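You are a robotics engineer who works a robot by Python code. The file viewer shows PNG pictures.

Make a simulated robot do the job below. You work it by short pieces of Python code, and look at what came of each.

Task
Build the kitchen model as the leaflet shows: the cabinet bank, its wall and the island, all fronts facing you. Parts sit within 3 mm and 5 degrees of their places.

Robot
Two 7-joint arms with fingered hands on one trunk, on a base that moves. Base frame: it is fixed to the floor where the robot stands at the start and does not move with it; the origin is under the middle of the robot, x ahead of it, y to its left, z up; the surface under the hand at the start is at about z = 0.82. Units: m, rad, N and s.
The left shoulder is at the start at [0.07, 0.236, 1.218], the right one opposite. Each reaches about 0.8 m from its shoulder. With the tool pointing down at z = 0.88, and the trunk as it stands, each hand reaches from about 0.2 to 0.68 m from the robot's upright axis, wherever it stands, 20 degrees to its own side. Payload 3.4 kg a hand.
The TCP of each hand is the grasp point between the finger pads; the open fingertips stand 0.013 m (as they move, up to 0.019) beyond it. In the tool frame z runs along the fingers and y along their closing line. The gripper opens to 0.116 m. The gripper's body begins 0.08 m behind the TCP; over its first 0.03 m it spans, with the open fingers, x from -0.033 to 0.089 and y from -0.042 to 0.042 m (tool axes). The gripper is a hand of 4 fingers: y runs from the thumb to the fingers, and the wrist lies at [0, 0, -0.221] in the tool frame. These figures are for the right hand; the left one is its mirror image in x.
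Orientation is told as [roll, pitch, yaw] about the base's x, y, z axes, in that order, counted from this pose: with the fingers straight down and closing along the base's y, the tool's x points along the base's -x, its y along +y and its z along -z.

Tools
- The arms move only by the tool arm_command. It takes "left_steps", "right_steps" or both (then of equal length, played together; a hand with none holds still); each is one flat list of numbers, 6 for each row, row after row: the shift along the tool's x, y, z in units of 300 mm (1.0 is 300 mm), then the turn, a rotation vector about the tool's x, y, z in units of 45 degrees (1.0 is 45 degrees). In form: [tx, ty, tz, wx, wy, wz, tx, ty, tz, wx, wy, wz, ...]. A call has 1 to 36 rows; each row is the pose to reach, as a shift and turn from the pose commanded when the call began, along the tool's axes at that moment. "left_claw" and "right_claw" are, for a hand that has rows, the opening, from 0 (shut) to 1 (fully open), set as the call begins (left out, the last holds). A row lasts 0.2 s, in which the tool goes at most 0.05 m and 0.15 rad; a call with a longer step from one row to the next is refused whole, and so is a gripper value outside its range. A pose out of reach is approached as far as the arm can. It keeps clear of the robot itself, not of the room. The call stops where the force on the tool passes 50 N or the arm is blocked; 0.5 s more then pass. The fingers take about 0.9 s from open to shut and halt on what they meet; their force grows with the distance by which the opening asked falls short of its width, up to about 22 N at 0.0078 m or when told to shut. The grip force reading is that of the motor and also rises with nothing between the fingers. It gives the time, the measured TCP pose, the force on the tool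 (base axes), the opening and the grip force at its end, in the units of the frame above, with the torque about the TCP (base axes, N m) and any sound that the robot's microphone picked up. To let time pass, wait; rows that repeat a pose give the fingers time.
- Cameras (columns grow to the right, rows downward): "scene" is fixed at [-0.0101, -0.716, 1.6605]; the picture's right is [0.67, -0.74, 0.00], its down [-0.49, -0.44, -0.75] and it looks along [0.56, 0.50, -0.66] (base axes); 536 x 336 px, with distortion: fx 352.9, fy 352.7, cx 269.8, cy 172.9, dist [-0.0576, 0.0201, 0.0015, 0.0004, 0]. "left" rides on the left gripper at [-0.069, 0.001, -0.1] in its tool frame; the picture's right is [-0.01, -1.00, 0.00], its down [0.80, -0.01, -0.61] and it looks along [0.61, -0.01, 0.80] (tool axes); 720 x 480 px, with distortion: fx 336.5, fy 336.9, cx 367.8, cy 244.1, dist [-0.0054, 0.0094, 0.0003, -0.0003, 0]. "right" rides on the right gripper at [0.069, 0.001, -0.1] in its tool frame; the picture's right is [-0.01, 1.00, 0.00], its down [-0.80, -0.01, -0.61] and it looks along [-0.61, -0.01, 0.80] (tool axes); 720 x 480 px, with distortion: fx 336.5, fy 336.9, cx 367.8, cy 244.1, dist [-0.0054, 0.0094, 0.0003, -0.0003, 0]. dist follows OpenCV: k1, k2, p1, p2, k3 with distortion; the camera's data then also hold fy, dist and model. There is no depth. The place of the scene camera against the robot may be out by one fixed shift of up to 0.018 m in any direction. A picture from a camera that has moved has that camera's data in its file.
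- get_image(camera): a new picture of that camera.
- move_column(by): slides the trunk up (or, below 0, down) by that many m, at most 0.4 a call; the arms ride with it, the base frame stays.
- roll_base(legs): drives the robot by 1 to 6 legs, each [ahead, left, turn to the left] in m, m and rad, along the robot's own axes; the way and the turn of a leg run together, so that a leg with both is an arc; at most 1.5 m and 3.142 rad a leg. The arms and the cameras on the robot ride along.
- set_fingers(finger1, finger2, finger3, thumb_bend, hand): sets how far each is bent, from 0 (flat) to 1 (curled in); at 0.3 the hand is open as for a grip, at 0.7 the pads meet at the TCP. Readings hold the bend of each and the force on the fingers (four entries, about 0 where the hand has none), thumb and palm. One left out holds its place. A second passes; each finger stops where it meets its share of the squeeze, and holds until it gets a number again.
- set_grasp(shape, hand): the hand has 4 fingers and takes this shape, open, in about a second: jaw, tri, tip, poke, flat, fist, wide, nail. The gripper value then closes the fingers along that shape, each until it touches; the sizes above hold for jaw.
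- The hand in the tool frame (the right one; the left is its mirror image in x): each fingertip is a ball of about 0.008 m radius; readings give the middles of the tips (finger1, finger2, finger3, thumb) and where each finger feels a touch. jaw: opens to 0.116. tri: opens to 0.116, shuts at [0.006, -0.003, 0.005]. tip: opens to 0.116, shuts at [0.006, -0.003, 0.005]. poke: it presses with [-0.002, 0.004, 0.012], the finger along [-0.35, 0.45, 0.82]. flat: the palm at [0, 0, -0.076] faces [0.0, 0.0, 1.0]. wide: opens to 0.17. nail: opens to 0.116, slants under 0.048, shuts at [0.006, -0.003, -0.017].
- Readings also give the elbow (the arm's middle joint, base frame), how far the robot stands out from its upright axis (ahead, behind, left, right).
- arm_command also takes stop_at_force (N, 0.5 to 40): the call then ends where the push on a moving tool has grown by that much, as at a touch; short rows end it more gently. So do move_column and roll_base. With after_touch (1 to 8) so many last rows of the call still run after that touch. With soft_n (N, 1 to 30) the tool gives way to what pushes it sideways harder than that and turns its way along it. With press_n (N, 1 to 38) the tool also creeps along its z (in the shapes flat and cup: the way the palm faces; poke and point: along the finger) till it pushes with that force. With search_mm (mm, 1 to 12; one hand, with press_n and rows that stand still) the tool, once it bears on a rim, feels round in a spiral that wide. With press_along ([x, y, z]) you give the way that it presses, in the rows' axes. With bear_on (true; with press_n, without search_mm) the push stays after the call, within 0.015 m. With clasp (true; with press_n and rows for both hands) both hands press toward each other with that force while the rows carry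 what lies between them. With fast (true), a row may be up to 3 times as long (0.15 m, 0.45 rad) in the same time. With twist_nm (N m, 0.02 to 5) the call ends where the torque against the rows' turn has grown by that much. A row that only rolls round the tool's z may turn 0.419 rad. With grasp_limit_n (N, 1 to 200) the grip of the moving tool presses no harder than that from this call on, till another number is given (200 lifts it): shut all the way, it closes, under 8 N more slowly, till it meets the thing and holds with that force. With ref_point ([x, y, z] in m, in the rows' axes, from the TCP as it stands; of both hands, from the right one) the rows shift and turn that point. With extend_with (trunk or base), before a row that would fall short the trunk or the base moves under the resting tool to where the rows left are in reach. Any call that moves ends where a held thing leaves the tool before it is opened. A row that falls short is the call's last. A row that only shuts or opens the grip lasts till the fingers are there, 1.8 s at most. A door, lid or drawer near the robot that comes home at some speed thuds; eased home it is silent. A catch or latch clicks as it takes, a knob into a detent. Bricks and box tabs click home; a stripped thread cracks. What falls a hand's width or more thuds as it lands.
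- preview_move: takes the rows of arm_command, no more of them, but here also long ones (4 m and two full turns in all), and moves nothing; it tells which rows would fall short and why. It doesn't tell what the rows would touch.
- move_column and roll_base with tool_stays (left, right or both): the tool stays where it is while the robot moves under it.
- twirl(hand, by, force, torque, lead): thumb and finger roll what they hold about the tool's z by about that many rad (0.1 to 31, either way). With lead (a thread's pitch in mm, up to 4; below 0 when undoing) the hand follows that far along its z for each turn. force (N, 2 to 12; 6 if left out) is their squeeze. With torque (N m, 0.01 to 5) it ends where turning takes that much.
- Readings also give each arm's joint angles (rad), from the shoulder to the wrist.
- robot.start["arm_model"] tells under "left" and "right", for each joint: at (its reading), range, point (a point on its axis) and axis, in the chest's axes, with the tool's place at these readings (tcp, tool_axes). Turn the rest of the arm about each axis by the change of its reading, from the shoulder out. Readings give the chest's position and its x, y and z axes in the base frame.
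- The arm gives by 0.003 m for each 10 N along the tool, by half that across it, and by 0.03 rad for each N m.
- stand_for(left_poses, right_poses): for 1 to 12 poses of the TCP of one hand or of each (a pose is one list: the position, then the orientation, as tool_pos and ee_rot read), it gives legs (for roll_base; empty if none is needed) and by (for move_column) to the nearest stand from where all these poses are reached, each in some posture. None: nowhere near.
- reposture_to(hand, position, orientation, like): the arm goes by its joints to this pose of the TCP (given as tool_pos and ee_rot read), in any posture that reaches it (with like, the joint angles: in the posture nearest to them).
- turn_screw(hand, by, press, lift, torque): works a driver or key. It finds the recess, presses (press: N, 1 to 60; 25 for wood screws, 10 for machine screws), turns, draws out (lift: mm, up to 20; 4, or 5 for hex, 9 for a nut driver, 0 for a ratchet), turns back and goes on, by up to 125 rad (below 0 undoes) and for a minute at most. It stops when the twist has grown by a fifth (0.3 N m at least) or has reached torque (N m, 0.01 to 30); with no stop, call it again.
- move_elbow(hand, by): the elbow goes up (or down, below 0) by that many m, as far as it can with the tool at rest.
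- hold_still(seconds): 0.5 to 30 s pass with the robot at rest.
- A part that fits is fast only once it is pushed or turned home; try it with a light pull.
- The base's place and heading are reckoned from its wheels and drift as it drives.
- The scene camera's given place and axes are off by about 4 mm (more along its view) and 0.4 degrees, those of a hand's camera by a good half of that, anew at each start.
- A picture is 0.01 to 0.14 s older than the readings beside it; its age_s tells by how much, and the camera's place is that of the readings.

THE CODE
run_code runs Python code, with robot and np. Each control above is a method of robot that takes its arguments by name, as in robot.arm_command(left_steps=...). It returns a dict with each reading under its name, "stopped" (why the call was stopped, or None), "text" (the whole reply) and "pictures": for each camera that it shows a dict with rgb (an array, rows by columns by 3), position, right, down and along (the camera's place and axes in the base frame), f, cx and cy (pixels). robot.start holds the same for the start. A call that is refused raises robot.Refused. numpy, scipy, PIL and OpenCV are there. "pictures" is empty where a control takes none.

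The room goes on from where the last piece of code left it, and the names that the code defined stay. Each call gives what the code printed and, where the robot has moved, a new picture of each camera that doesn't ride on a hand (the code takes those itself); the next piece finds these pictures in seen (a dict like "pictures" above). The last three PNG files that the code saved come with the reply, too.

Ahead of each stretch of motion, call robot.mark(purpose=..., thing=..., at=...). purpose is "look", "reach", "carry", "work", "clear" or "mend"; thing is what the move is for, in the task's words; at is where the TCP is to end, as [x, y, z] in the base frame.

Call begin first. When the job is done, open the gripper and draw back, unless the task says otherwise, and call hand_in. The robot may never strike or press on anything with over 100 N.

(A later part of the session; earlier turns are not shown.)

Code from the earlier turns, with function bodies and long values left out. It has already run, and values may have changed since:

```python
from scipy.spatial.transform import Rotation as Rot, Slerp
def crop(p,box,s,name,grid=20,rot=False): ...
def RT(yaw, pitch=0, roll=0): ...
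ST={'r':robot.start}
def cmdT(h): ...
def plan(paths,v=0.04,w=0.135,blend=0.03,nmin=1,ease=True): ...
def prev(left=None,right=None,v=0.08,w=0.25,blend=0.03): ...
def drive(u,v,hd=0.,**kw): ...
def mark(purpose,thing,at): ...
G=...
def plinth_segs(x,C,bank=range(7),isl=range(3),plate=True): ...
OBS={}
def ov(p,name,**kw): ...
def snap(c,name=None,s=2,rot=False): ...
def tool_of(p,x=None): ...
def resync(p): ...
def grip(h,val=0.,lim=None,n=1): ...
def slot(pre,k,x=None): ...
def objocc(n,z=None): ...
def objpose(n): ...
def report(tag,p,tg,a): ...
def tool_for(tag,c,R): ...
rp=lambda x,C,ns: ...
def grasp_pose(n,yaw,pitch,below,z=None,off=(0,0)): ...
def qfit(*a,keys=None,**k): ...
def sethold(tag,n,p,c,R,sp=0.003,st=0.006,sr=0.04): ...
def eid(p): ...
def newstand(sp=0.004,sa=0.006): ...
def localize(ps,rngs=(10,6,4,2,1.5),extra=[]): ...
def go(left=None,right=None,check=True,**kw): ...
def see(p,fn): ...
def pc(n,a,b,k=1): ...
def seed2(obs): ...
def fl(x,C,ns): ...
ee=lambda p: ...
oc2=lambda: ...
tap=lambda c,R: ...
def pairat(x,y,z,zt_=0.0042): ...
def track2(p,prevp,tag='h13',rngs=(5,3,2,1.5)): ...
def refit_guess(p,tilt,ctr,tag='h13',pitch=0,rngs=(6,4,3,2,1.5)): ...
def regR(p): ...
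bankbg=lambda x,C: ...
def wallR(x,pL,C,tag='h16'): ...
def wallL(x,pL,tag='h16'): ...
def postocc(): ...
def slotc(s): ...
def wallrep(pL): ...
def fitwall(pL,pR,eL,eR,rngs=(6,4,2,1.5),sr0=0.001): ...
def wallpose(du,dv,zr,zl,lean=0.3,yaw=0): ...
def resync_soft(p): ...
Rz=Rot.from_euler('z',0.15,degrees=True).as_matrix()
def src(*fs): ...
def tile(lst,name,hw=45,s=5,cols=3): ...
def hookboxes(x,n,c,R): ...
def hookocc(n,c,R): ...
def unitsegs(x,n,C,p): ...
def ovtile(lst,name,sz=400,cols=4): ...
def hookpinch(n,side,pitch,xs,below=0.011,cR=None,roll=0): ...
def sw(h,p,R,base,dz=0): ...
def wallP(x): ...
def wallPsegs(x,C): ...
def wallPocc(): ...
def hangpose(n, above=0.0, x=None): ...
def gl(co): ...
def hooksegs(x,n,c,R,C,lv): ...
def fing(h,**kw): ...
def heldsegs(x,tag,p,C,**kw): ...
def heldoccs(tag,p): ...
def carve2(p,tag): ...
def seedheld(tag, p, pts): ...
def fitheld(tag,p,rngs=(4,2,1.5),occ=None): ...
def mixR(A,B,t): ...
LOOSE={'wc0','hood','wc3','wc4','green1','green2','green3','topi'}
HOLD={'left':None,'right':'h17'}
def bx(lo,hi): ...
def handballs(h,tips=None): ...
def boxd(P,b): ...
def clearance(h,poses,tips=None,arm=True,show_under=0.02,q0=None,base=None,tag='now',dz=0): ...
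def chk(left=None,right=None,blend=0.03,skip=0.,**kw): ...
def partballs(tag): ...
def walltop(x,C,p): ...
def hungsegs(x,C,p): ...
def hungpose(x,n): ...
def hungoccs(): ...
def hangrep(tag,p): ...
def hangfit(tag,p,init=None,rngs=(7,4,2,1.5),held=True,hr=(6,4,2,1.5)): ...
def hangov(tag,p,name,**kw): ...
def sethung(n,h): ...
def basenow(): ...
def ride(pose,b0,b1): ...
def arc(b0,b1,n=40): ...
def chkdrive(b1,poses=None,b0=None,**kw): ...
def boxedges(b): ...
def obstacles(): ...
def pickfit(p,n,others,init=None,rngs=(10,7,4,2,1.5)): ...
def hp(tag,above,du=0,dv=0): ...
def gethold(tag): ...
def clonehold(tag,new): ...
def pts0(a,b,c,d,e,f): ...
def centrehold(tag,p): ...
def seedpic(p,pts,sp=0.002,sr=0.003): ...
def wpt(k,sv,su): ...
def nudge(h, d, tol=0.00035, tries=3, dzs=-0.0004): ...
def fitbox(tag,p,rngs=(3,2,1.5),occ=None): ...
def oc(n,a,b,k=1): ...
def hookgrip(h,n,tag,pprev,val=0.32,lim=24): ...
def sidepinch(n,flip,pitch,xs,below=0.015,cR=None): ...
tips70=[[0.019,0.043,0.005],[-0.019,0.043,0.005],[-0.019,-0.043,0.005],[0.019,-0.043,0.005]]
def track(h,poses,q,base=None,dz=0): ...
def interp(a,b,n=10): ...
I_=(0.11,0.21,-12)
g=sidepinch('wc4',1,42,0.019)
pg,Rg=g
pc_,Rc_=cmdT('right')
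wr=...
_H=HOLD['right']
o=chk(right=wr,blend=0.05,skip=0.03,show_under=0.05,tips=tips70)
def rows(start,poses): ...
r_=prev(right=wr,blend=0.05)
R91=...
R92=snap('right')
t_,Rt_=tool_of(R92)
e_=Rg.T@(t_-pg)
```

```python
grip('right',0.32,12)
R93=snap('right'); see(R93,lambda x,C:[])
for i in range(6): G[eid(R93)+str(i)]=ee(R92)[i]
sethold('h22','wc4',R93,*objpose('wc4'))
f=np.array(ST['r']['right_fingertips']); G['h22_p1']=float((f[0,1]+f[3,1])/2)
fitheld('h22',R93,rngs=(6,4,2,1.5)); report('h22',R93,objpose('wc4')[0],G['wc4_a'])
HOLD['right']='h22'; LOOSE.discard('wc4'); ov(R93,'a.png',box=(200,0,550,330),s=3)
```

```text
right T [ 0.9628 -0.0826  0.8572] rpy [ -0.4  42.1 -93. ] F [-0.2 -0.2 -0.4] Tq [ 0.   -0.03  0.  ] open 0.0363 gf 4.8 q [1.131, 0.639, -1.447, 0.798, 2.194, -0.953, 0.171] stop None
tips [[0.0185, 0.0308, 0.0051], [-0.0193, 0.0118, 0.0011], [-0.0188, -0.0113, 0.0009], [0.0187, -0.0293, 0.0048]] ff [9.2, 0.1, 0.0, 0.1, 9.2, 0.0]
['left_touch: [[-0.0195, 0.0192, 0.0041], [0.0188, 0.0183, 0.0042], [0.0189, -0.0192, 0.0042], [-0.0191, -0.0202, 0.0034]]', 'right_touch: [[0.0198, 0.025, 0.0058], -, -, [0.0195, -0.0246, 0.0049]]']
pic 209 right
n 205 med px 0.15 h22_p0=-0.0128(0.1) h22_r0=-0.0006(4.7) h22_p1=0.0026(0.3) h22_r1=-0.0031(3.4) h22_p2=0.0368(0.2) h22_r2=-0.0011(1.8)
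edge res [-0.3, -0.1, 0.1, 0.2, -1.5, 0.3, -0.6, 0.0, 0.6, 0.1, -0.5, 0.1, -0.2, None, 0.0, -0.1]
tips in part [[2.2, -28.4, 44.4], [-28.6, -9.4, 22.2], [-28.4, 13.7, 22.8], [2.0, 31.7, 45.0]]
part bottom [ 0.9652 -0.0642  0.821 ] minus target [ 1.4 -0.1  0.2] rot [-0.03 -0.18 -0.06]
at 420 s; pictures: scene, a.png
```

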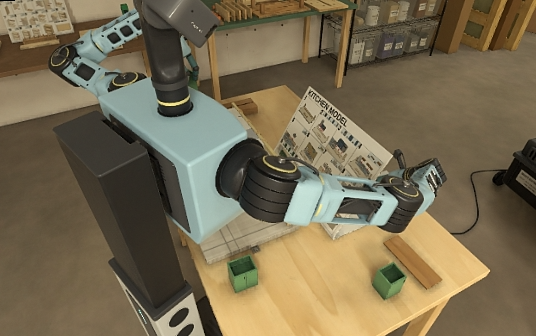

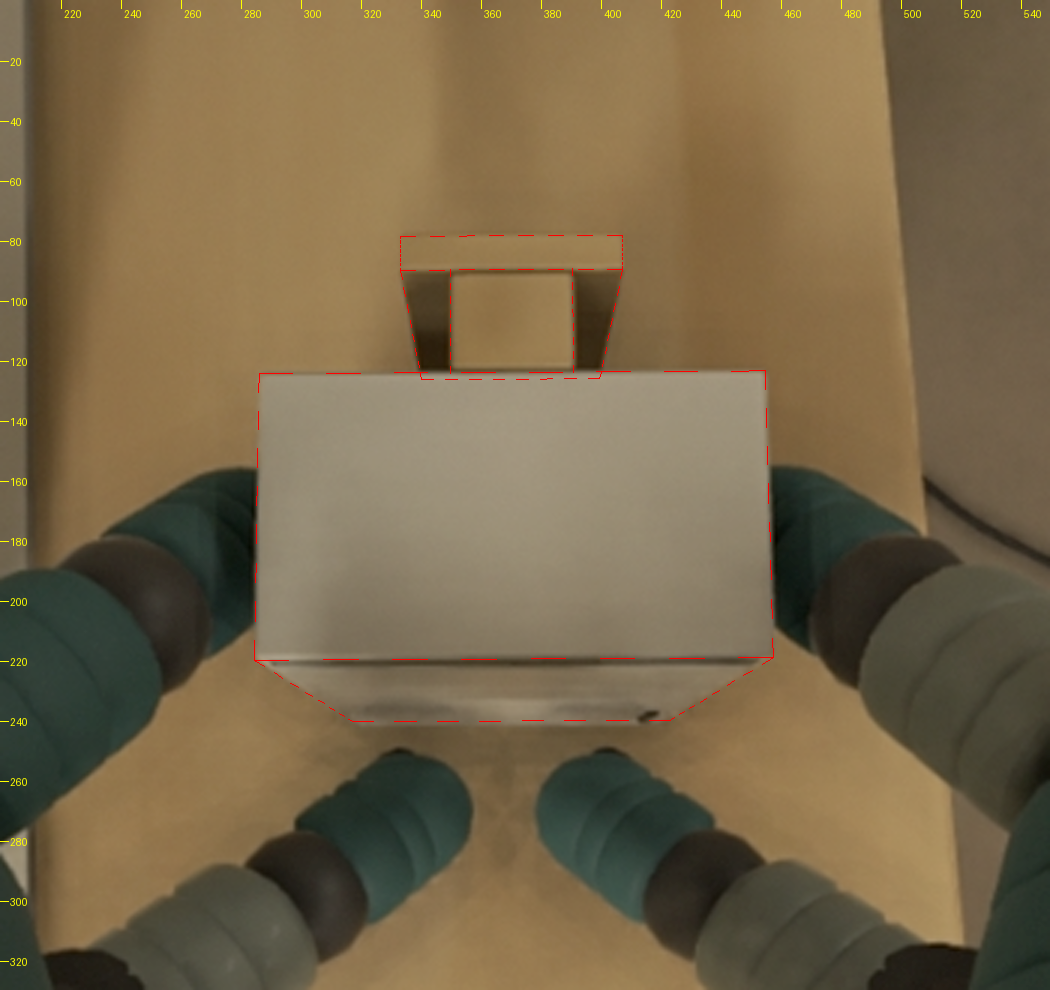

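```python
resync(R93); p_,Rq=cmdT('right')
tr=(np.array([0.88,-0.29,1.14]),RT(-100,42))
wr=[(p_+[0.002,-0.012,0.025],Rq),(np.array([0.962,-0.19,0.96]),Rq),(np.array([0.94,-0.27,1.06]),Rq),tr]
o=chk(right=wr,blend=0.04,skip=0.02,show_under=0.05); chkdrive(I_,{'right':tr}); r_=prev(right=wr,blend=0.04)
print(ride(tr,basenow(),I_)[0],max(b[0] for b in arc(basenow(),I_)))
assert min(v[0] for v in o['right'].values())>6 and 'fall short' not in r_['text']
```

```text
tool by camera [ 0.9621 -0.0792  0.8569] [ -0.37  42.11 -92.96]
right clearance mm {'table': (10.9, 'part', 0.0), 'prop2': (14.7, 'f4', 0.0), 'prop3': (33.3, 'f4', 0.05), 'leaflet': (38.1, 'arm', 0.0), 'prop': (43.8, 'f3', 0.0)}
left clearance mm {}
right clearance mm {}
6 rows: every row is in reach
right fingertips at the last pose, as now bent (base frame): [[0.756, -0.589, 1.149], [0.723, -0.606, 1.127], [0.703, -0.593, 1.126], [0.704, -0.558, 1.149]]
[ 0.4955 -0.2674  1.14  ] 0.30102300301674484
at 420 s; pictures: scene
```

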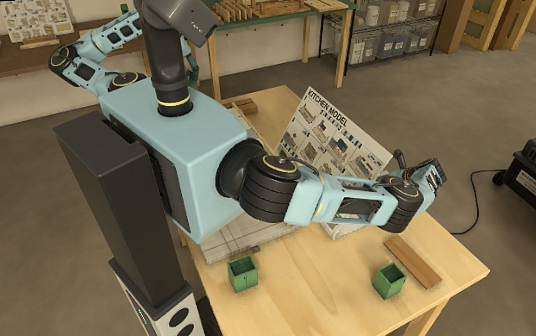

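```python
mark('carry','wide one-door wall cabinet',hp('h22',-0.025)[0])
go(right=wr,v=0.04,w=0.13,blend=0.04)
drive(*I_); newstand(0.008,0.012)
R94=snap('right','R94.png'); L95=snap('left','L95.png'); print(ST['r']['right_finger forces'],ST['r']['left_finger forces'])
```

```text
NOTE ["right joints allow a turn about the tool's z of: [2.269, -3.491]", 'stops so far: 1, the hardest at 56 N']
right T [ 0.8799 -0.29    1.1388] rpy [   0.1   41.8 -100.1] F [-0.2 -0.5  0.5] Tq [ 0.    0.   -0.02] open 0.0391 gf 5.7 q [1.499, 1.527, -1.248, 1.593, 2.175, -1.401, 0.606] stop None
base (array([0.1156, 0.2024]), -0.2157986396196519) None
pic 210 right
pic 211 left
[6.9, 0.1, 0.1, 0.1, 6.9, 0.0] [13.1, 11.3, 13.0, 0.0, 11.5, 0.0]
at 425 s; pictures: scene, R94.png, L95.png
```

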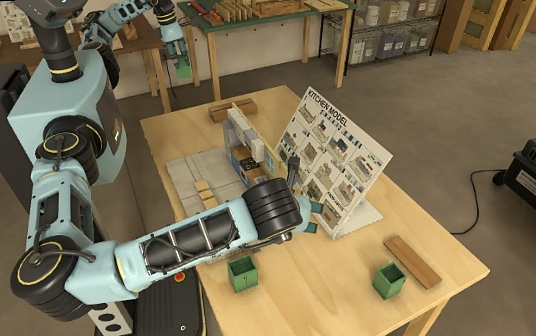

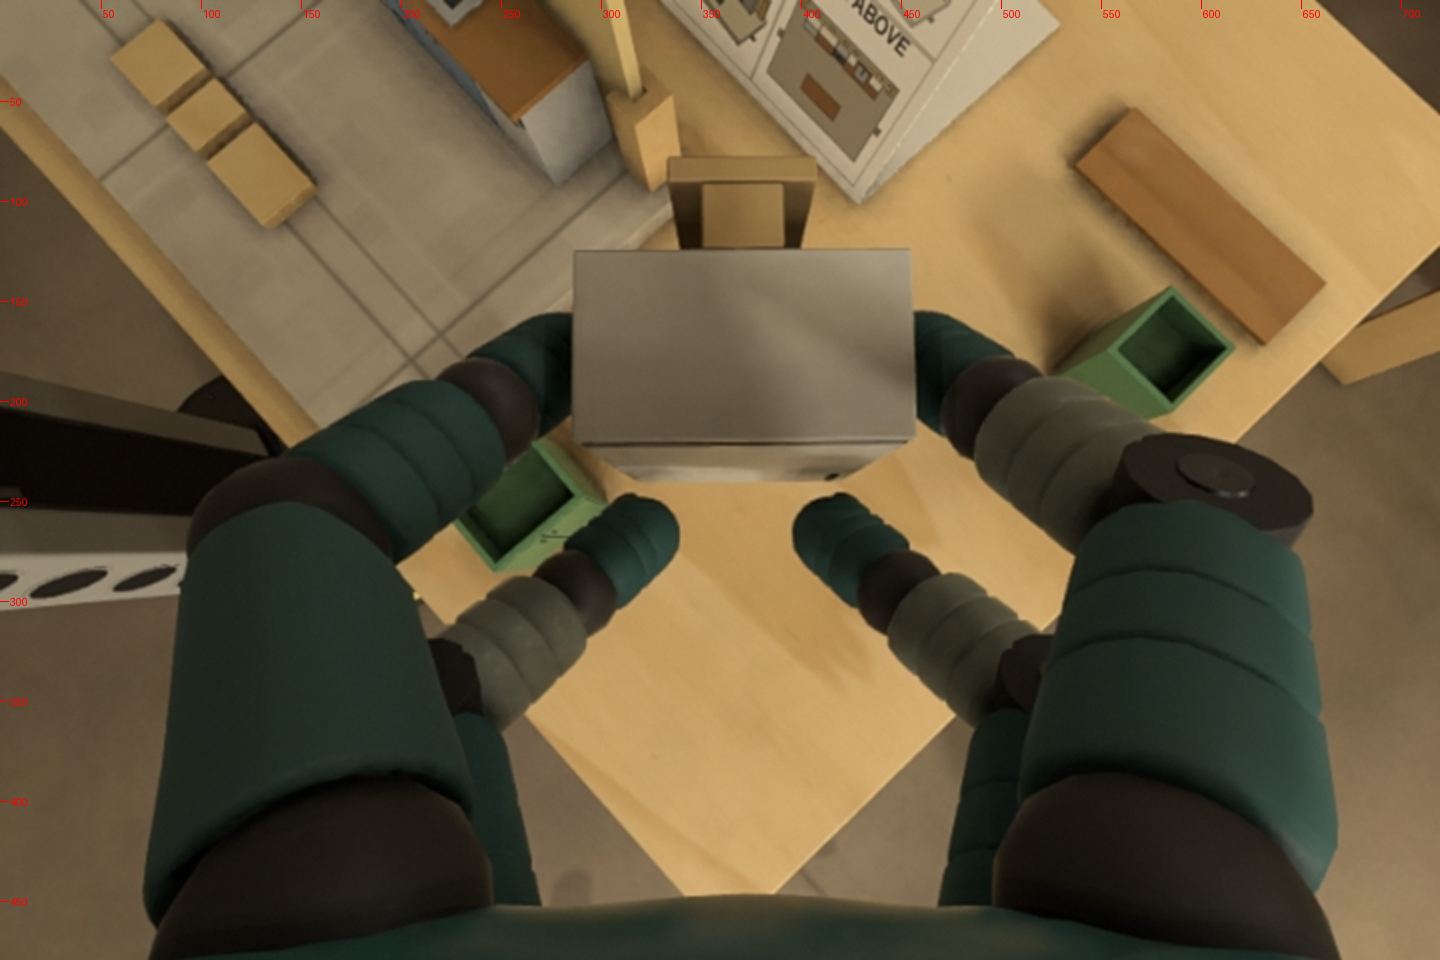

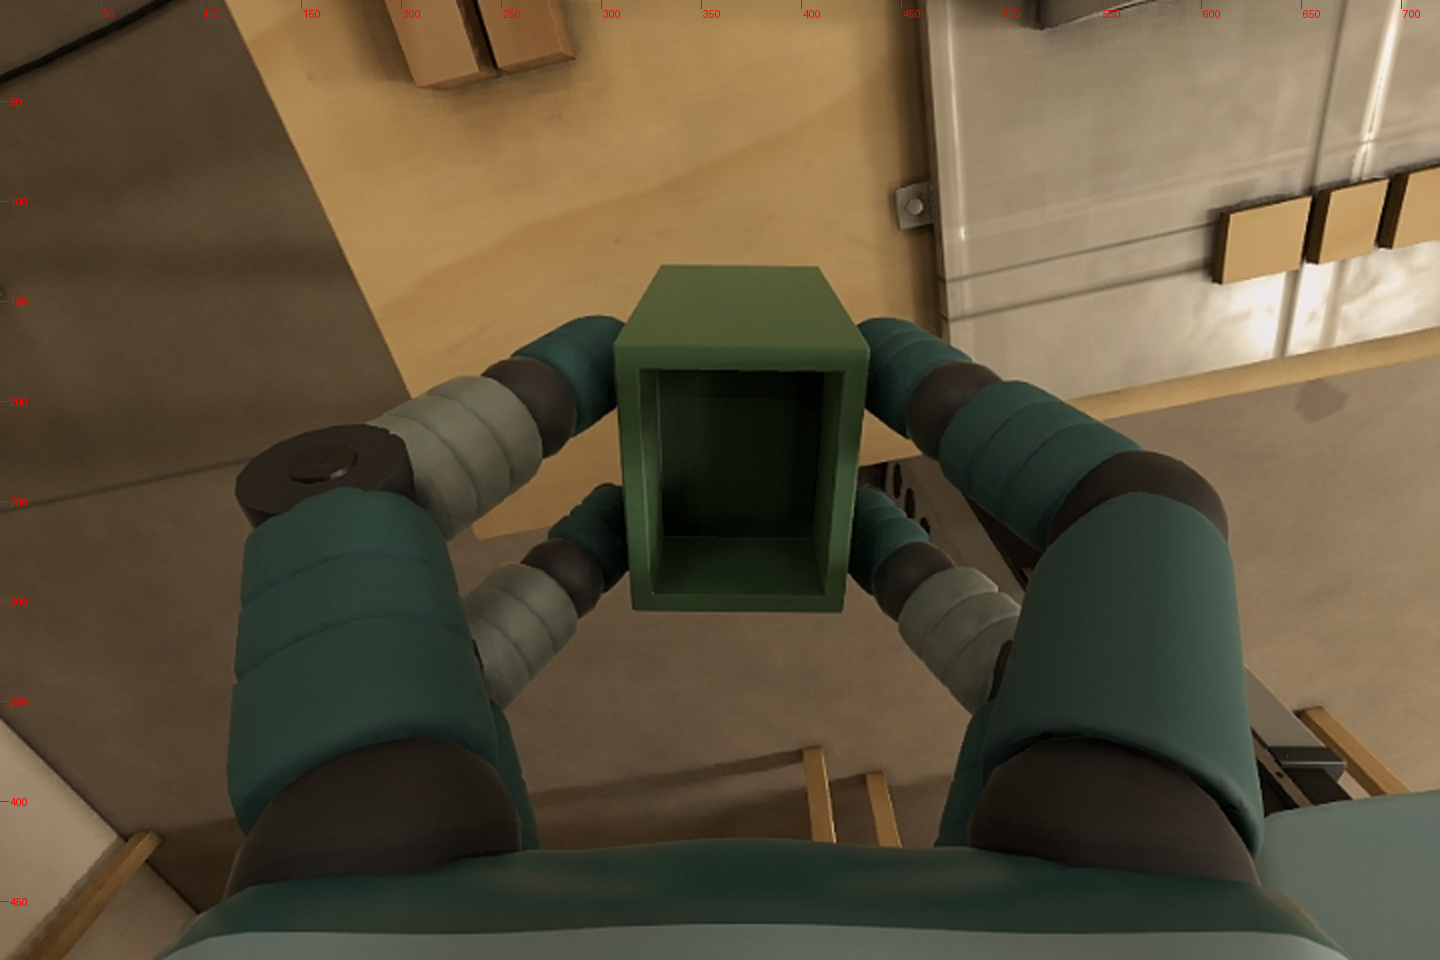

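```python
see(R94,lambda x,C:[]); fitheld('h22',R94,rngs=(4,2,1.5))
OBS[R94['id']]=(R94,lambda x,C:bankbg(x,C)+fl(x,C,['topi'])+rp(x,C,['green1','green2'])); R94['occ']=lambda:heldoccs('h22',R94)+oc2()+[wallPocc(),objocc('green1'),objocc('green2')]
see(L95,lambda x,C:plinth_segs(x,C,[],range(3)))
seed2([(R94,oc('topi',1,1),(567,54)),(R94,oc('topi',1,-1),(663,142)),(R94,pc('dish',-1,-1,0)[None],(279,92))])
localize([L95,R94],rngs=(6,4,2,1.5)); ov(R94,'b.png',box=(0,0,720,300),s=2)
resync(R94); p_,Rq=cmdT('right'); pT,RTg=hp('h22',0.014,-0.042)
wr=[(np.array([0.50,-0.08,1.09]),mixR(Rq,RTg,0.75)),(pT,RTg)]
o=chk(right=wr,blend=0.04,show_under=0.05); r_=prev(right=wr,blend=0.04)
assert min(v[0] for v in list(o['right'].values())+[(99,)])>6 and 'fall short' not in r_['text']
go(right=wr,v=0.04,w=0.12,blend=0.04,hold=1)
R95=snap('right','R95.png'); hangfit('h22',R95,init=ee(R94),hr=(6,4,2,1.5)); hangov('h22',R95,'a.png',box=(100,0,620,300),s=3)
```

```text
n 244 med px 0.25 h22_p0=-0.0128(0.1) h22_r0=0.0176(5.1) h22_p1=0.0019(0.3) h22_r1=-0.0035(1.3) h22_p2=0.0363(0.1) h22_r2=0.0045(1.9)
edge res [-0.0, -0.2, -0.1, -0.1, -0.2, 1.6, -1.0, 0.2, 0.1, 1.0, -0.8, 0.2, 0.5, None, 0.2, -0.1]
tips in part [[2.4, -28.4, 44.5], [-26.6, -16.3, 21.5], [-26.2, 21.8, 20.8], [2.0, 31.3, 45.1]]
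[ 0.0082 -0.0082 -0.3667] [ 0.3 -0.3  0.5  0.2 -0.8  0. ]
n 709 med px 0.2
stand 12 tool shift mm [-7.8  7.6 -0. ] dheading deg 0.31
tool by camera [ 0.493  -0.277   1.1389] [  -0.25   41.75 -132.8 ]
right clearance mm {'wall': (32.1, 'part', 1.0)}
5 rows: every row is in reach
right fingertips at the last pose, as now bent (base frame): [[0.506, -0.244, 1.052], [0.483, -0.222, 1.028], [0.496, -0.187, 1.027], [0.527, -0.187, 1.052]]
NOTE ["right joints allow a turn about the tool's z of: [1.396, -6.283]", 'stops so far: 1, the hardest at 56 N']
right T [ 0.5348 -0.0088  1.0434] rpy [   1.    42.7 -179.5] F [ 0.3 -0.7 -0.1] Tq [-0.   -0.02  0.  ] open 0.0391 gf 5.2 q [1.339, 0.983, -1.41, 2.428, 0.754, -1.396, 2.815] stop None
pic 212 right
n 260 med px 0.19 h22_p0=-0.0127(0.1) h22_r0=0.0225(4.1) h22_p1=0.0017(0.2) h22_r1=-0.0143(2.1) h22_p2=0.0371(0.1) h22_r2=0.0047(1.6)
edge res [-0.4, -0.1, -0.0, 0.0, -1.1, 0.6, -0.3, -0.0, -0.0, 0.5, 0.6, 0.1, 0.4, None, 0.3, -0.5]
tips in part [[2.3, -28.3, 45.1], [-27.0, -16.3, 22.4], [-26.5, 21.8, 21.4], [1.9, 31.4, 45.4]]
n 620 med px 0.19 wP_u=0.6127(0.7) wP_l=-0.0075(4.0)
e [-0.0019 -0.0009  0.0003  0.0021 -0.0069  0.0013]
neck underside rel notch mouth mm [-42.8   4.2  16.8] rot [-0.08 -0.79 -0.04] wall lean -0.43
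at 428 s; pictures: scene, b.png, R95.png, a.png
```

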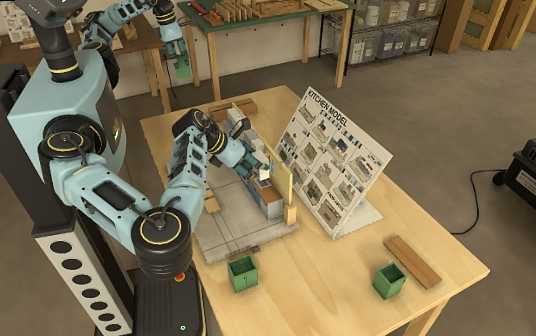

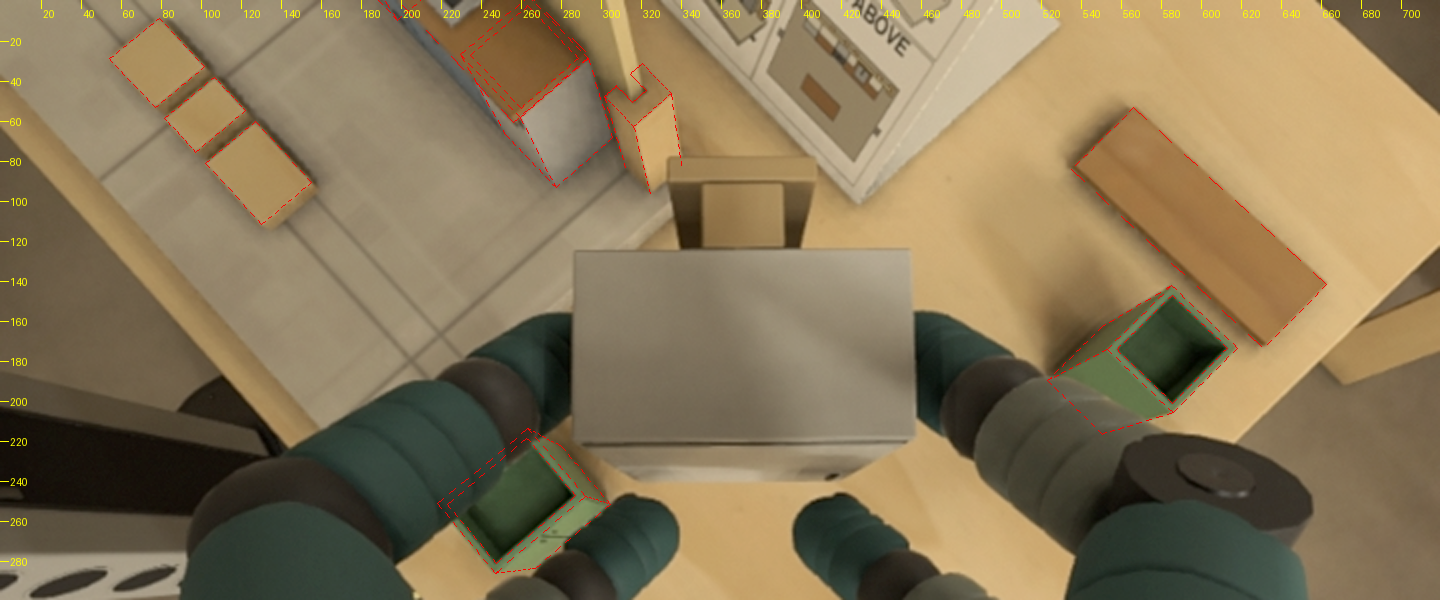

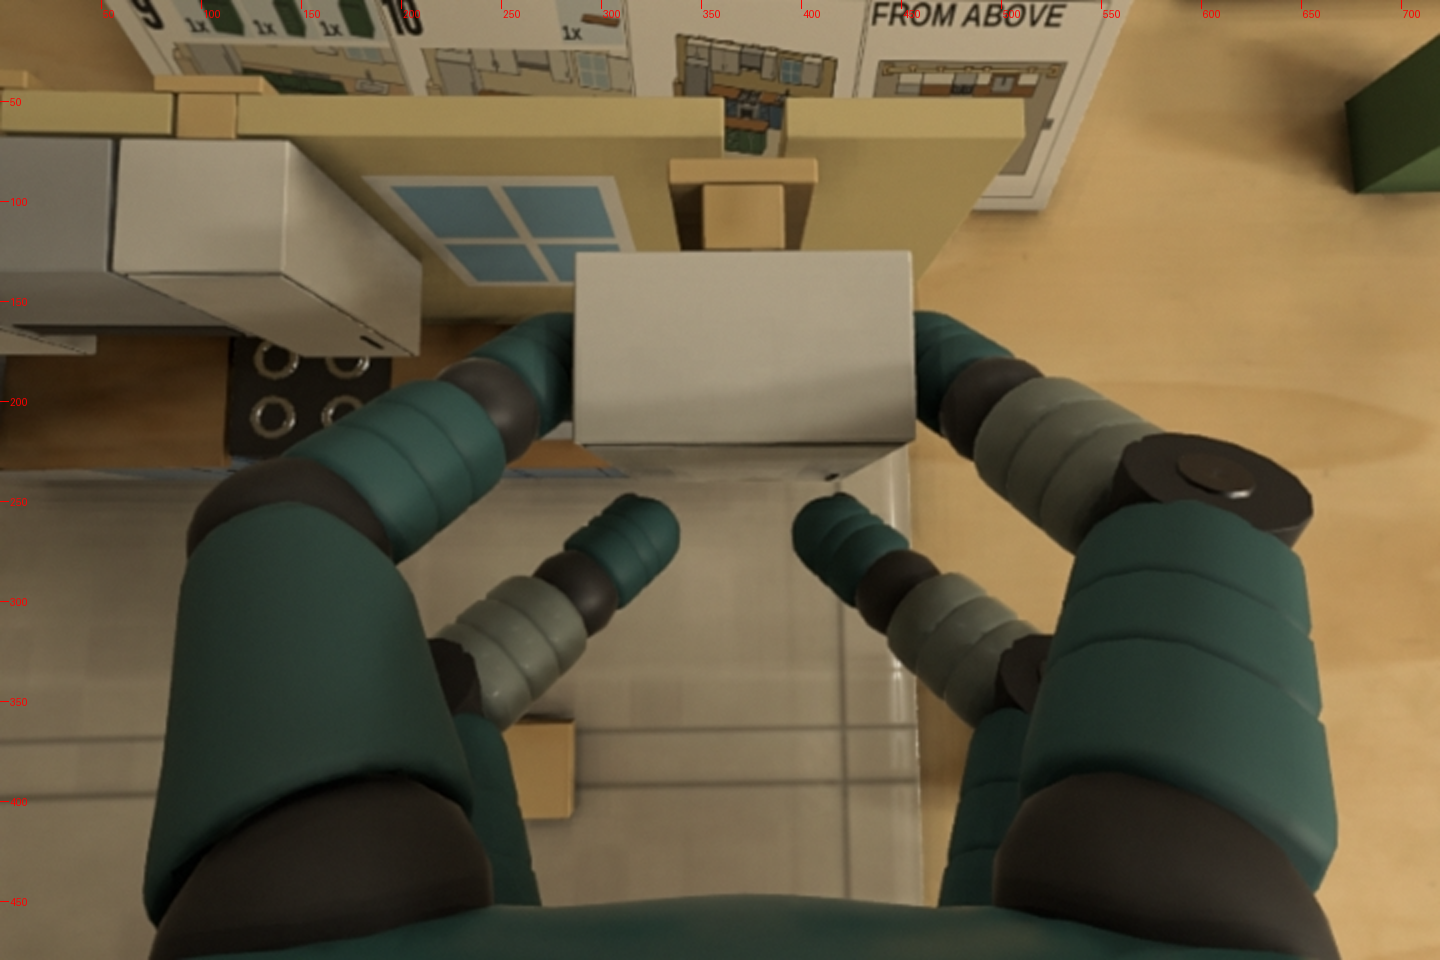

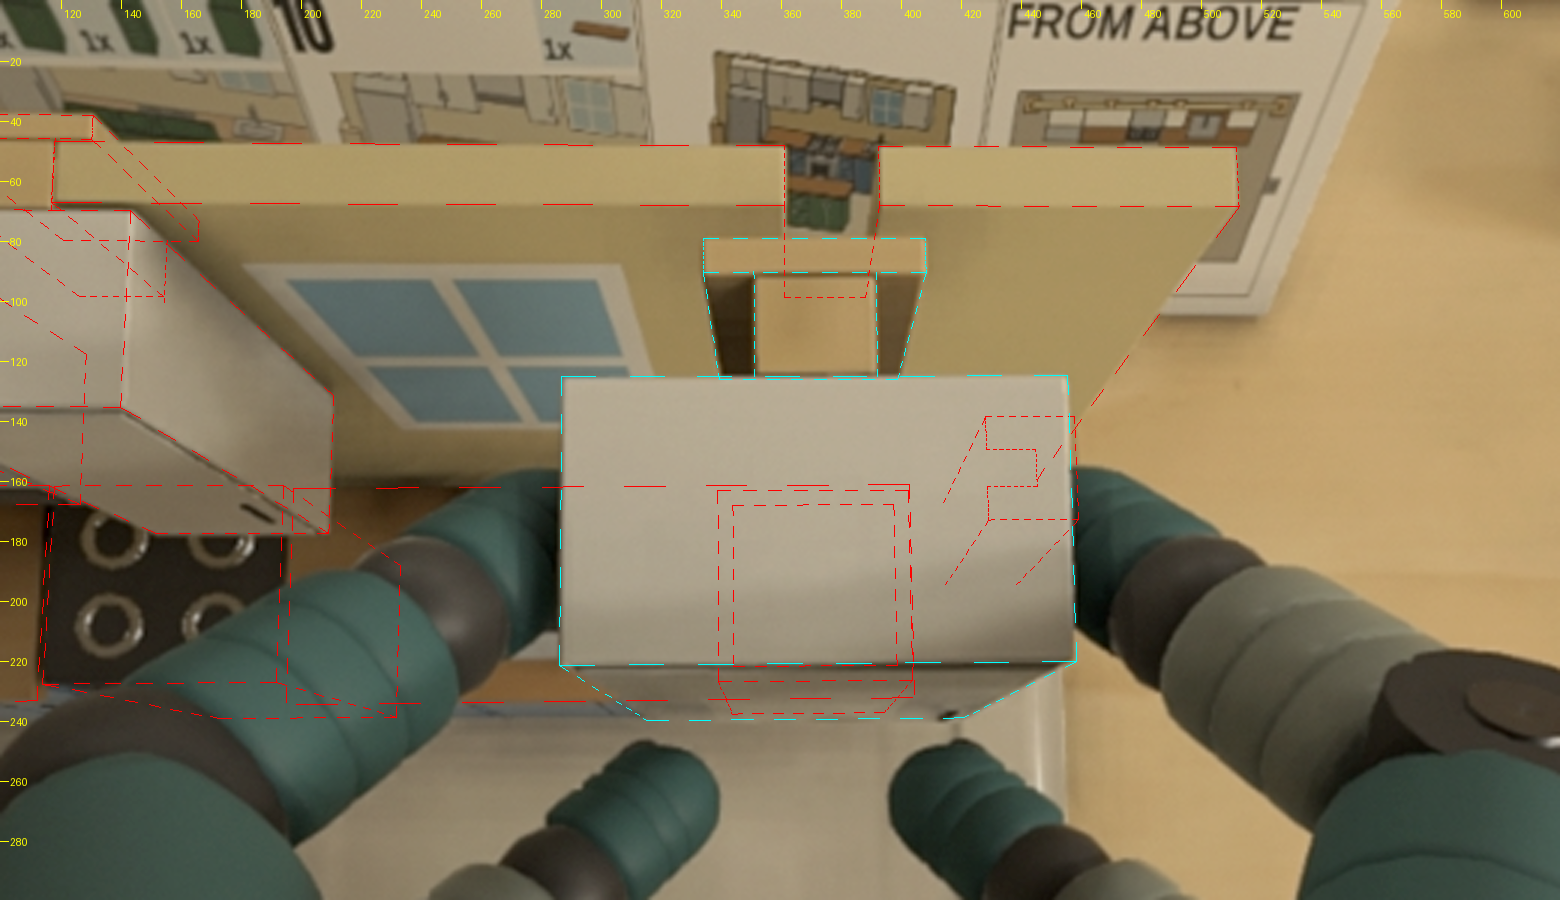

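```python
qfit([R95['id']],free=['wall_n4'],rngs=(2,1.5),keys=['wall']); hangrep('h22',R95)
resync(R95)
wr=[hp('h22',0.010,-0.004),hp('h22',0.003,-0.0005)]
chk(right=wr,blend=0.003)
go(right=wr,v=0.005,w=0.04,blend=0.003,hold=1,stop_at_force=2.5)
R96=snap('right'); hangfit('h22',R96,init=ee(R95),hr=(4,2,1.5),rngs=(4,2,1.5)); hangov('h22',R96,'a.png',box=(60,40,580,300),s=3)
```

```text
n 614 med px 0.21 wall_n4=-0.1524(0.1)
neck underside rel notch mouth mm [-42.8   4.4  16.8] rot [-0.08 -0.79 -0.04] wall lean -0.43
tool by camera [ 0.5341 -0.0078  1.0452] [   1.48   42.5  -179.3 ]
right clearance mm {'wall': (1.3, 'part', 1.0)}
NOTE ["right joints allow a turn about the tool's z of: [1.396, -6.283]", 'stops so far: 1, the hardest at 56 N']
right T [ 0.5765 -0.0131  1.0299] rpy [   1.    41.9 -179.6] F [-0.4  0.9  0. ] Tq [-0.03 -0.   -0.02] open 0.0391 gf 5.6 q [1.316, 0.911, -1.41, 2.257, 0.754, -1.326, 2.738] stop None
pic 213 right
n 188 med px 0.18 h22_p0=-0.0124(0.1) h22_r0=0.0178(5.4) h22_p1=0.0020(0.3) h22_r1=-0.0221(3.6) h22_p2=0.0373(0.2) h22_r2=0.0036(2.1)
edge res [-0.6, -0.2, 0.2, -0.0, -2.1, 0.3, 0.2, 0.0, -0.0, 0.3, 0.6, -0.1, 0.5, None, 0.1, -0.6]
tips in part [[2.3, -28.3, 45.0], [-27.2, -16.2, 22.5], [-26.8, 21.9, 21.8], [1.8, 31.4, 45.6]]
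n 291 med px 0.21 wP_u=0.6123(0.9) wP_l=-0.0068(4.9)
e [-0.0006  0.0005 -0.0005  0.0014  0.0002 -0.0014]
neck underside rel notch mouth mm [-1.1 -0.8  2.7] rot [ 0.07 -0.67 -0.09] wall lean -0.39
at 431 s; pictures: scene, a.png
```

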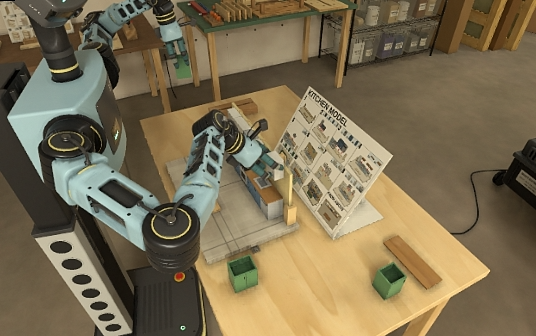

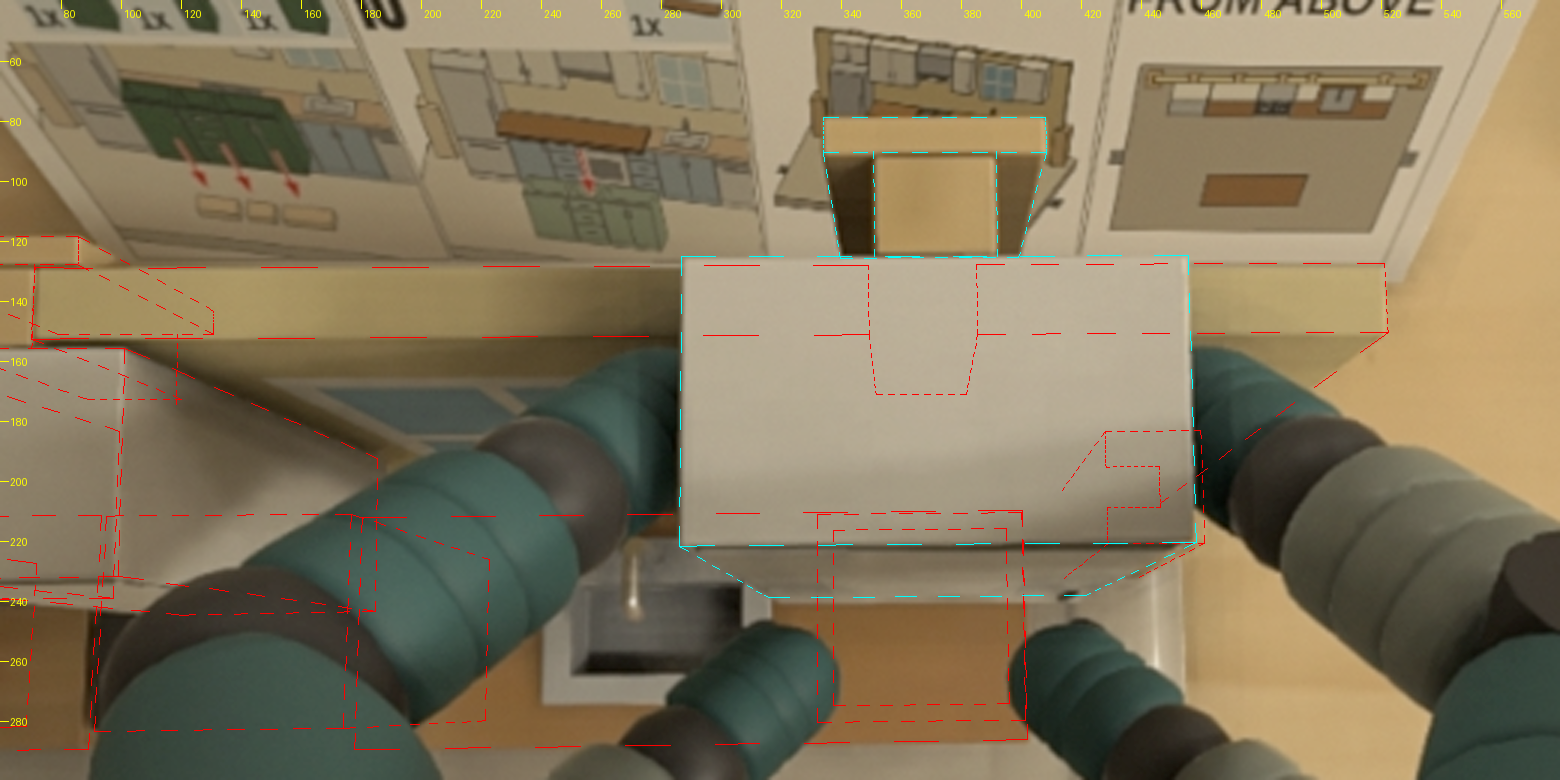

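```python
nudge('right',np.array([0.0013,0.0008,-0.0005]),tol=0.0005,tries=2)
pc_,Rc_=cmdT('right')
go(right=[(pc_+[0,0,-0.032],Rc_)],v=0.003,blend=0,stop_at_force=2.8)
R97=snap('right'); hangfit('h22',R97,init=ee(R96),hr=(5,3,2,1.5),rngs=(4,2,1.5)); hangov('h22',R97,'a.png',box=(60,40,580,300),s=3)
crop(R97,(300,60,440,150),9,'b.png',grid=10)
```

```text
NOTE ["right joints allow a turn about the tool's z of: [1.396, -6.283]", 'stops so far: 1, the hardest at 56 N']
left to go [0.88 0.21 0.4 ]
NOTE ["right joints allow a turn about the tool's z of: [1.396, -6.283]", 'stops so far: 1, the hardest at 56 N']
left to go [0.82 0.08 0.8 ]
STOPPED stopped in row 12 (right hand): the force on the tool changed by as much as was asked; the commanded pose now lies on the row's line, as far along as the tool got
NOTE ["right joints allow a turn about the tool's z of: [1.396, -6.283]", 'stops so far: 1, the hardest at 56 N', "stopped in row 12 (right hand): the force on the tool changed by as much as was asked; the commanded pose now lies on the row's line, as far along as the tool got"]
right T [ 0.5776 -0.012   1.0029] rpy [   0.9   41.9 -179.6] F [-1.6 -0.1  0.2] Tq [-0.02 -0.01  0.04] open 0.039 gf 5.7 q [1.267, 0.902, -1.461, 2.234, 0.667, -1.279, 2.766] stop stopped in row 12 (right hand): the force on the tool changed by as much as was asked; the commanded pose now lies on the row's line, as far along as the tool got
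pic 214 right
n 152 med px 0.15 h22_p0=-0.0125(0.1) h22_r0=-0.0123(6.1) h22_p1=0.0038(0.3) h22_r1=-0.0158(1.6) h22_p2=0.0367(0.1) h22_r2=0.0038(3.1)
edge res [-0.8, 0.0, -0.2, -0.3, -0.1, 0.0, -1.1, -0.6, 1.0, 0.1, 1.6, -0.3, 0.8, None, None, None]
tips in part [[2.5, -27.8, 43.7], [-26.9, -15.0, 21.4], [-26.4, 23.1, 21.8], [2.0, 31.9, 46.1]]
n 252 med px 0.16 wP_u=0.6124(0.7) wP_l=-0.0078(4.1)
e [-0.0011  0.0012 -0.0009  0.001  -0.0059 -0.0011]
neck underside rel notch mouth mm [ -0.5  -0.3 -23.5] rot [-1.94 -0.26 -0.06] wall lean -0.45
at 435 s; pictures: scene, a.png, b.png
```

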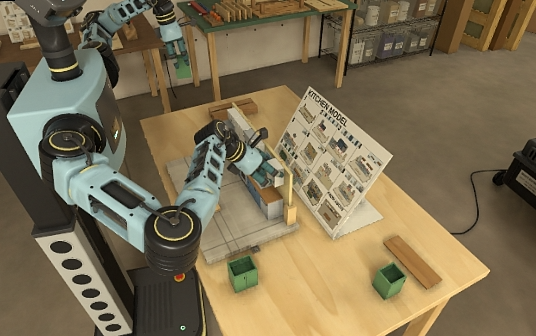

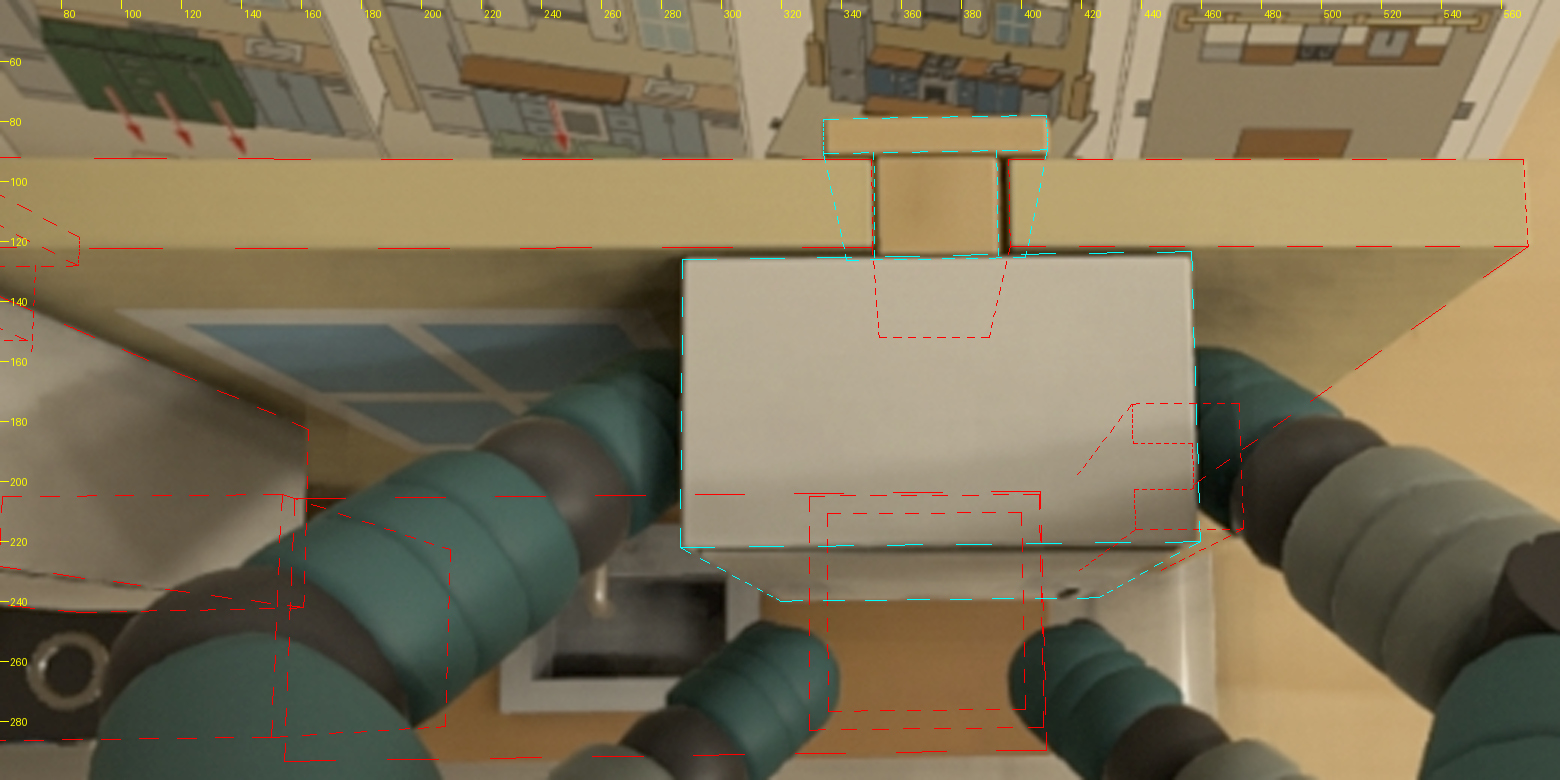

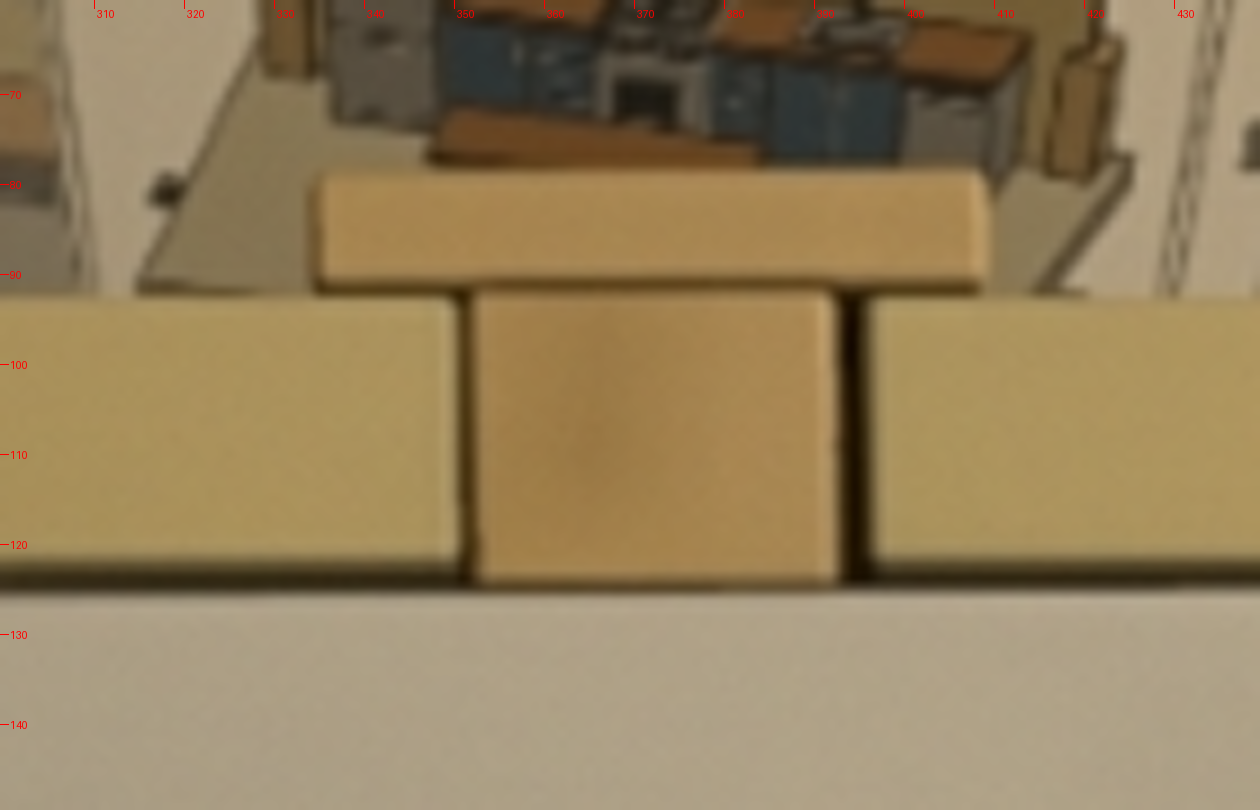

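```python
Rp_i=Rz(G['pa']); tg3=slot('i',1)+[0,0,G['zp']]
fitbox('h20',L95,rngs=(5,3,2,1.5)); OBS[L95['id']]=(L95,lambda x,C:plinth_segs(x,C,[],range(3)))
pg2,Rg2=grasp_pose('green2',np.degrees(G['green2_a'])-90,0,0.018); print(pg2,tg3)
mark('clear','wide one-door wall cabinet',pg2+[0,0,0.06])
grip('right',0.6); sethung('wc4','right')
pc_,Rc_=cmdT('right'); resync(L95)
wr=[(pc_-Rc_[:,2]*0.05,Rc_),(np.array([0.49,-0.10,1.06]),RT(-130,22)),(np.array([0.43,-0.18,1.01]),RT(-45,3)),(pg2+[0,0,0.055],Rg2)]
pT,RTg=tool_for('h20',tg3+[0,0,0.03],Rp_i); pl_,Rl_=cmdT('left')
wl=[(np.array([0.45,0.30,1.06]),mixR(Rl_,RTg,0.7)),(pT+[0,0.01,0.04],RTg),(pT,RTg)]
o=chk(left=wl,right=wr,blend=0.04,skip=0.02,show_under=0.04); r_=prev(left=wl,right=wr,blend=0.04)
assert min(v[0] for h in o for v in list(o[h].values())+[(99,)])>5 and 'fall short' not in r_['text']
mark('carry','green drawer unit',tool_for('h20',tg3-[0,0,0.009],Rp_i)[0])
go(left=wl,right=wr,v=0.045,w=0.14,blend=0.04,hold=1,right_claw=0.66)
L96=snap('left','L96.png'); R98=snap('right','R98.png')
```

```text
n 254 med px 0.23 h20_p0=0.0094(0.1) h20_r0=-0.0021(2.2) h20_p1=0.0001(0.1) h20_r1=0.0018(1.1) h20_p2=0.0559(0.1) h20_r2=0.0033(2.5)
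edge res [-1.0, -0.2, 0.1, -0.2, -0.1, 0.5, 0.3, 1.1, 0.0, -0.3, 0.3]
[ 0.4114 -0.1871  0.8787] [0.4233 0.1431 0.8479]
right T [ 0.5775 -0.0123  1.0028] rpy [   0.9   41.9 -179.6] F [ 0.5  0.5 -0.3] Tq [ 0.02  0.04 -0.02] open 0.0687 gf 0.1 q [1.267, 0.902, -1.461, 2.234, 0.667, -1.279, 2.766] stop None
tips [[0.0186, 0.043, 0.0049], [-0.0195, 0.042, 0.0049], [-0.0196, -0.0426, 0.0049], [0.0185, -0.0432, 0.0055]] ff [0.0, 0.0, 0.1, 0.0, 0.1, 0.0]
['left_touch: [[-0.0191, 0.0198, 0.0045], [0.0197, 0.0187, 0.004], [0.0194, -0.0202, 0.0043], [-0.0189, -0.02, 0.0034]]']
tool by camera [0.4922 0.4923 1.1493] [ -0.06  -9.74 -12.86]
left clearance mm {'plate': (38.9, 'part', 1.0)}
right clearance mm {'wc4': (7.1, 'f1', 0.0), 'wall': (14.7, 'f4', 0.0), 'green2': (31.5, 'f4', 1.0), 'wc4hook': (35.9, 'f1', 0.0), 'wc3': (36.0, 'f4', 0.0)}
15 rows: left hand would fall short: row 3, 4, 5, 6, 7, 8, 9, 10, 11 (row 3: joint 4 at its end (1 is at the shoulder); short by 0.005 m and 0.0 rad; another posture of the arm reaches the last pose; with extend_with the robot looks for a place from which the rows are in reach)
left fingertips at the last pose, as now bent (base frame): [[0.477, -0.007, 0.934], [0.443, 0.006, 0.927], [0.425, -0.04, 0.927], [0.46, -0.053, 0.934]]
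right fingertips at the last pose, as now bent (base frame): [[0.323, -0.286, 0.928], [0.358, -0.302, 0.928], [0.325, -0.379, 0.928], [0.29, -0.365, 0.928]]
Traceback (most recent call last):
  File "code249", line 11, in <module>
    assert min(v[0] for h in o for v in list(o[h].values())+[(99,)])>5 and 'fall short' not in r_['text']
           ^^^^^^^^^^^^^^^^^^^^^^^^^^^^^^^^^^^^^^^^^^^^^^^^^^^^^^^^^^^^^^^^^^^^^^^^^^^^^^^^^^^^^^^^^^^^^^
AssertionError
at 436 s; pictures: scene
```

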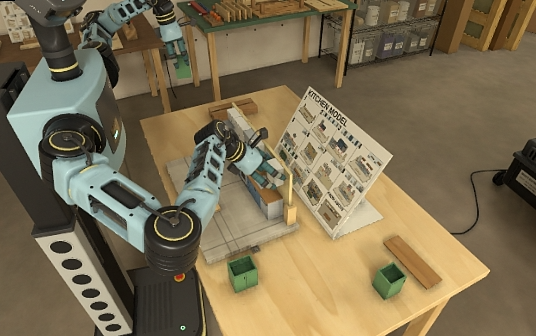

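```python
wl=[(np.array([0.535,0.38,1.15]),mixR(Rl_,RTg,0.4)),(np.array([0.48,0.20,1.08]),RTg),(pT+[0.003,0.005,0.04],RTg),(pT,RTg)]
o=chk(left=wl,right=wr,blend=0.04,skip=0.02,show_under=0.04); r_=prev(left=wl,right=wr,blend=0.04)
S_,n_=plan({'left':wl,'right':wr},0.045,0.14,0.04); print('hands apart',min(np.linalg.norm((a[0]-0.2*a[1][:,2])-(b[0]-0.2*b[1][:,2])) for a,b in zip(S_['left'],S_['right'])))
assert min(v[0] for h in o for v in list(o[h].values())+[(99,)])>5 and 'fall short' not in r_['text']
mark('carry','green drawer unit',tool_for('h20',tg3-[0,0,0.009],Rp_i)[0])
go(left=wl,right=wr,v=0.045,w=0.14,blend=0.04,hold=1,right_claw=0.66)
L96=snap('left','L96.png'); R98=snap('right','R98.png')
```

```text
left clearance mm {'plate': (38.9, 'part', 1.0)}
right clearance mm {'wc4': (7.1, 'f1', 0.0), 'wall': (14.7, 'f4', 0.0), 'green2': (31.5, 'f4', 1.0), 'wc4hook': (35.9, 'f1', 0.0), 'wc3': (36.0, 'f4', 0.0)}
15 rows: every row is in reach
left fingertips at the last pose, as now bent (base frame): [[0.477, -0.007, 0.934], [0.443, 0.006, 0.927], [0.425, -0.04, 0.927], [0.46, -0.053, 0.934]]
right fingertips at the last pose, as now bent (base frame): [[0.323, -0.286, 0.928], [0.358, -0.302, 0.928], [0.325, -0.379, 0.928], [0.29, -0.365, 0.928]]
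hands apart 0.32996147472361975
!! off by left 0.0043
NOTE ["left joints allow a turn about the tool's z of: [3.491, -2.793]", "right joints allow a turn about the tool's z of: [4.014, -1.92]", 'stops so far: 1, the hardest at 56 N']
left T [0.4206 0.1464 0.9334] rpy [  0.5 -10.1  -0.5] F [ 0.5 -0.5  0. ] Tq [ 0.02 -0.02  0.  ] open 0.0357 gf 13.6 q [1.454, 0.312, -1.73, 2.161, -1.925, 1.566, 0.518] stop None
right T [ 0.4115 -0.1882  0.932 ] rpy [ 0.1  0.2 -2.3] F [-0.4 -0.3  0.6] Tq [-0.01  0.02 -0.03] open 0.0764 gf 0.1 q [1.211, 1.415, -1.422, 2.143, 1.41, -1.428, -1.014] stop None
pic 215 left
pic 216 right
at 443 s; pictures: scene, L96.png, R98.png
```

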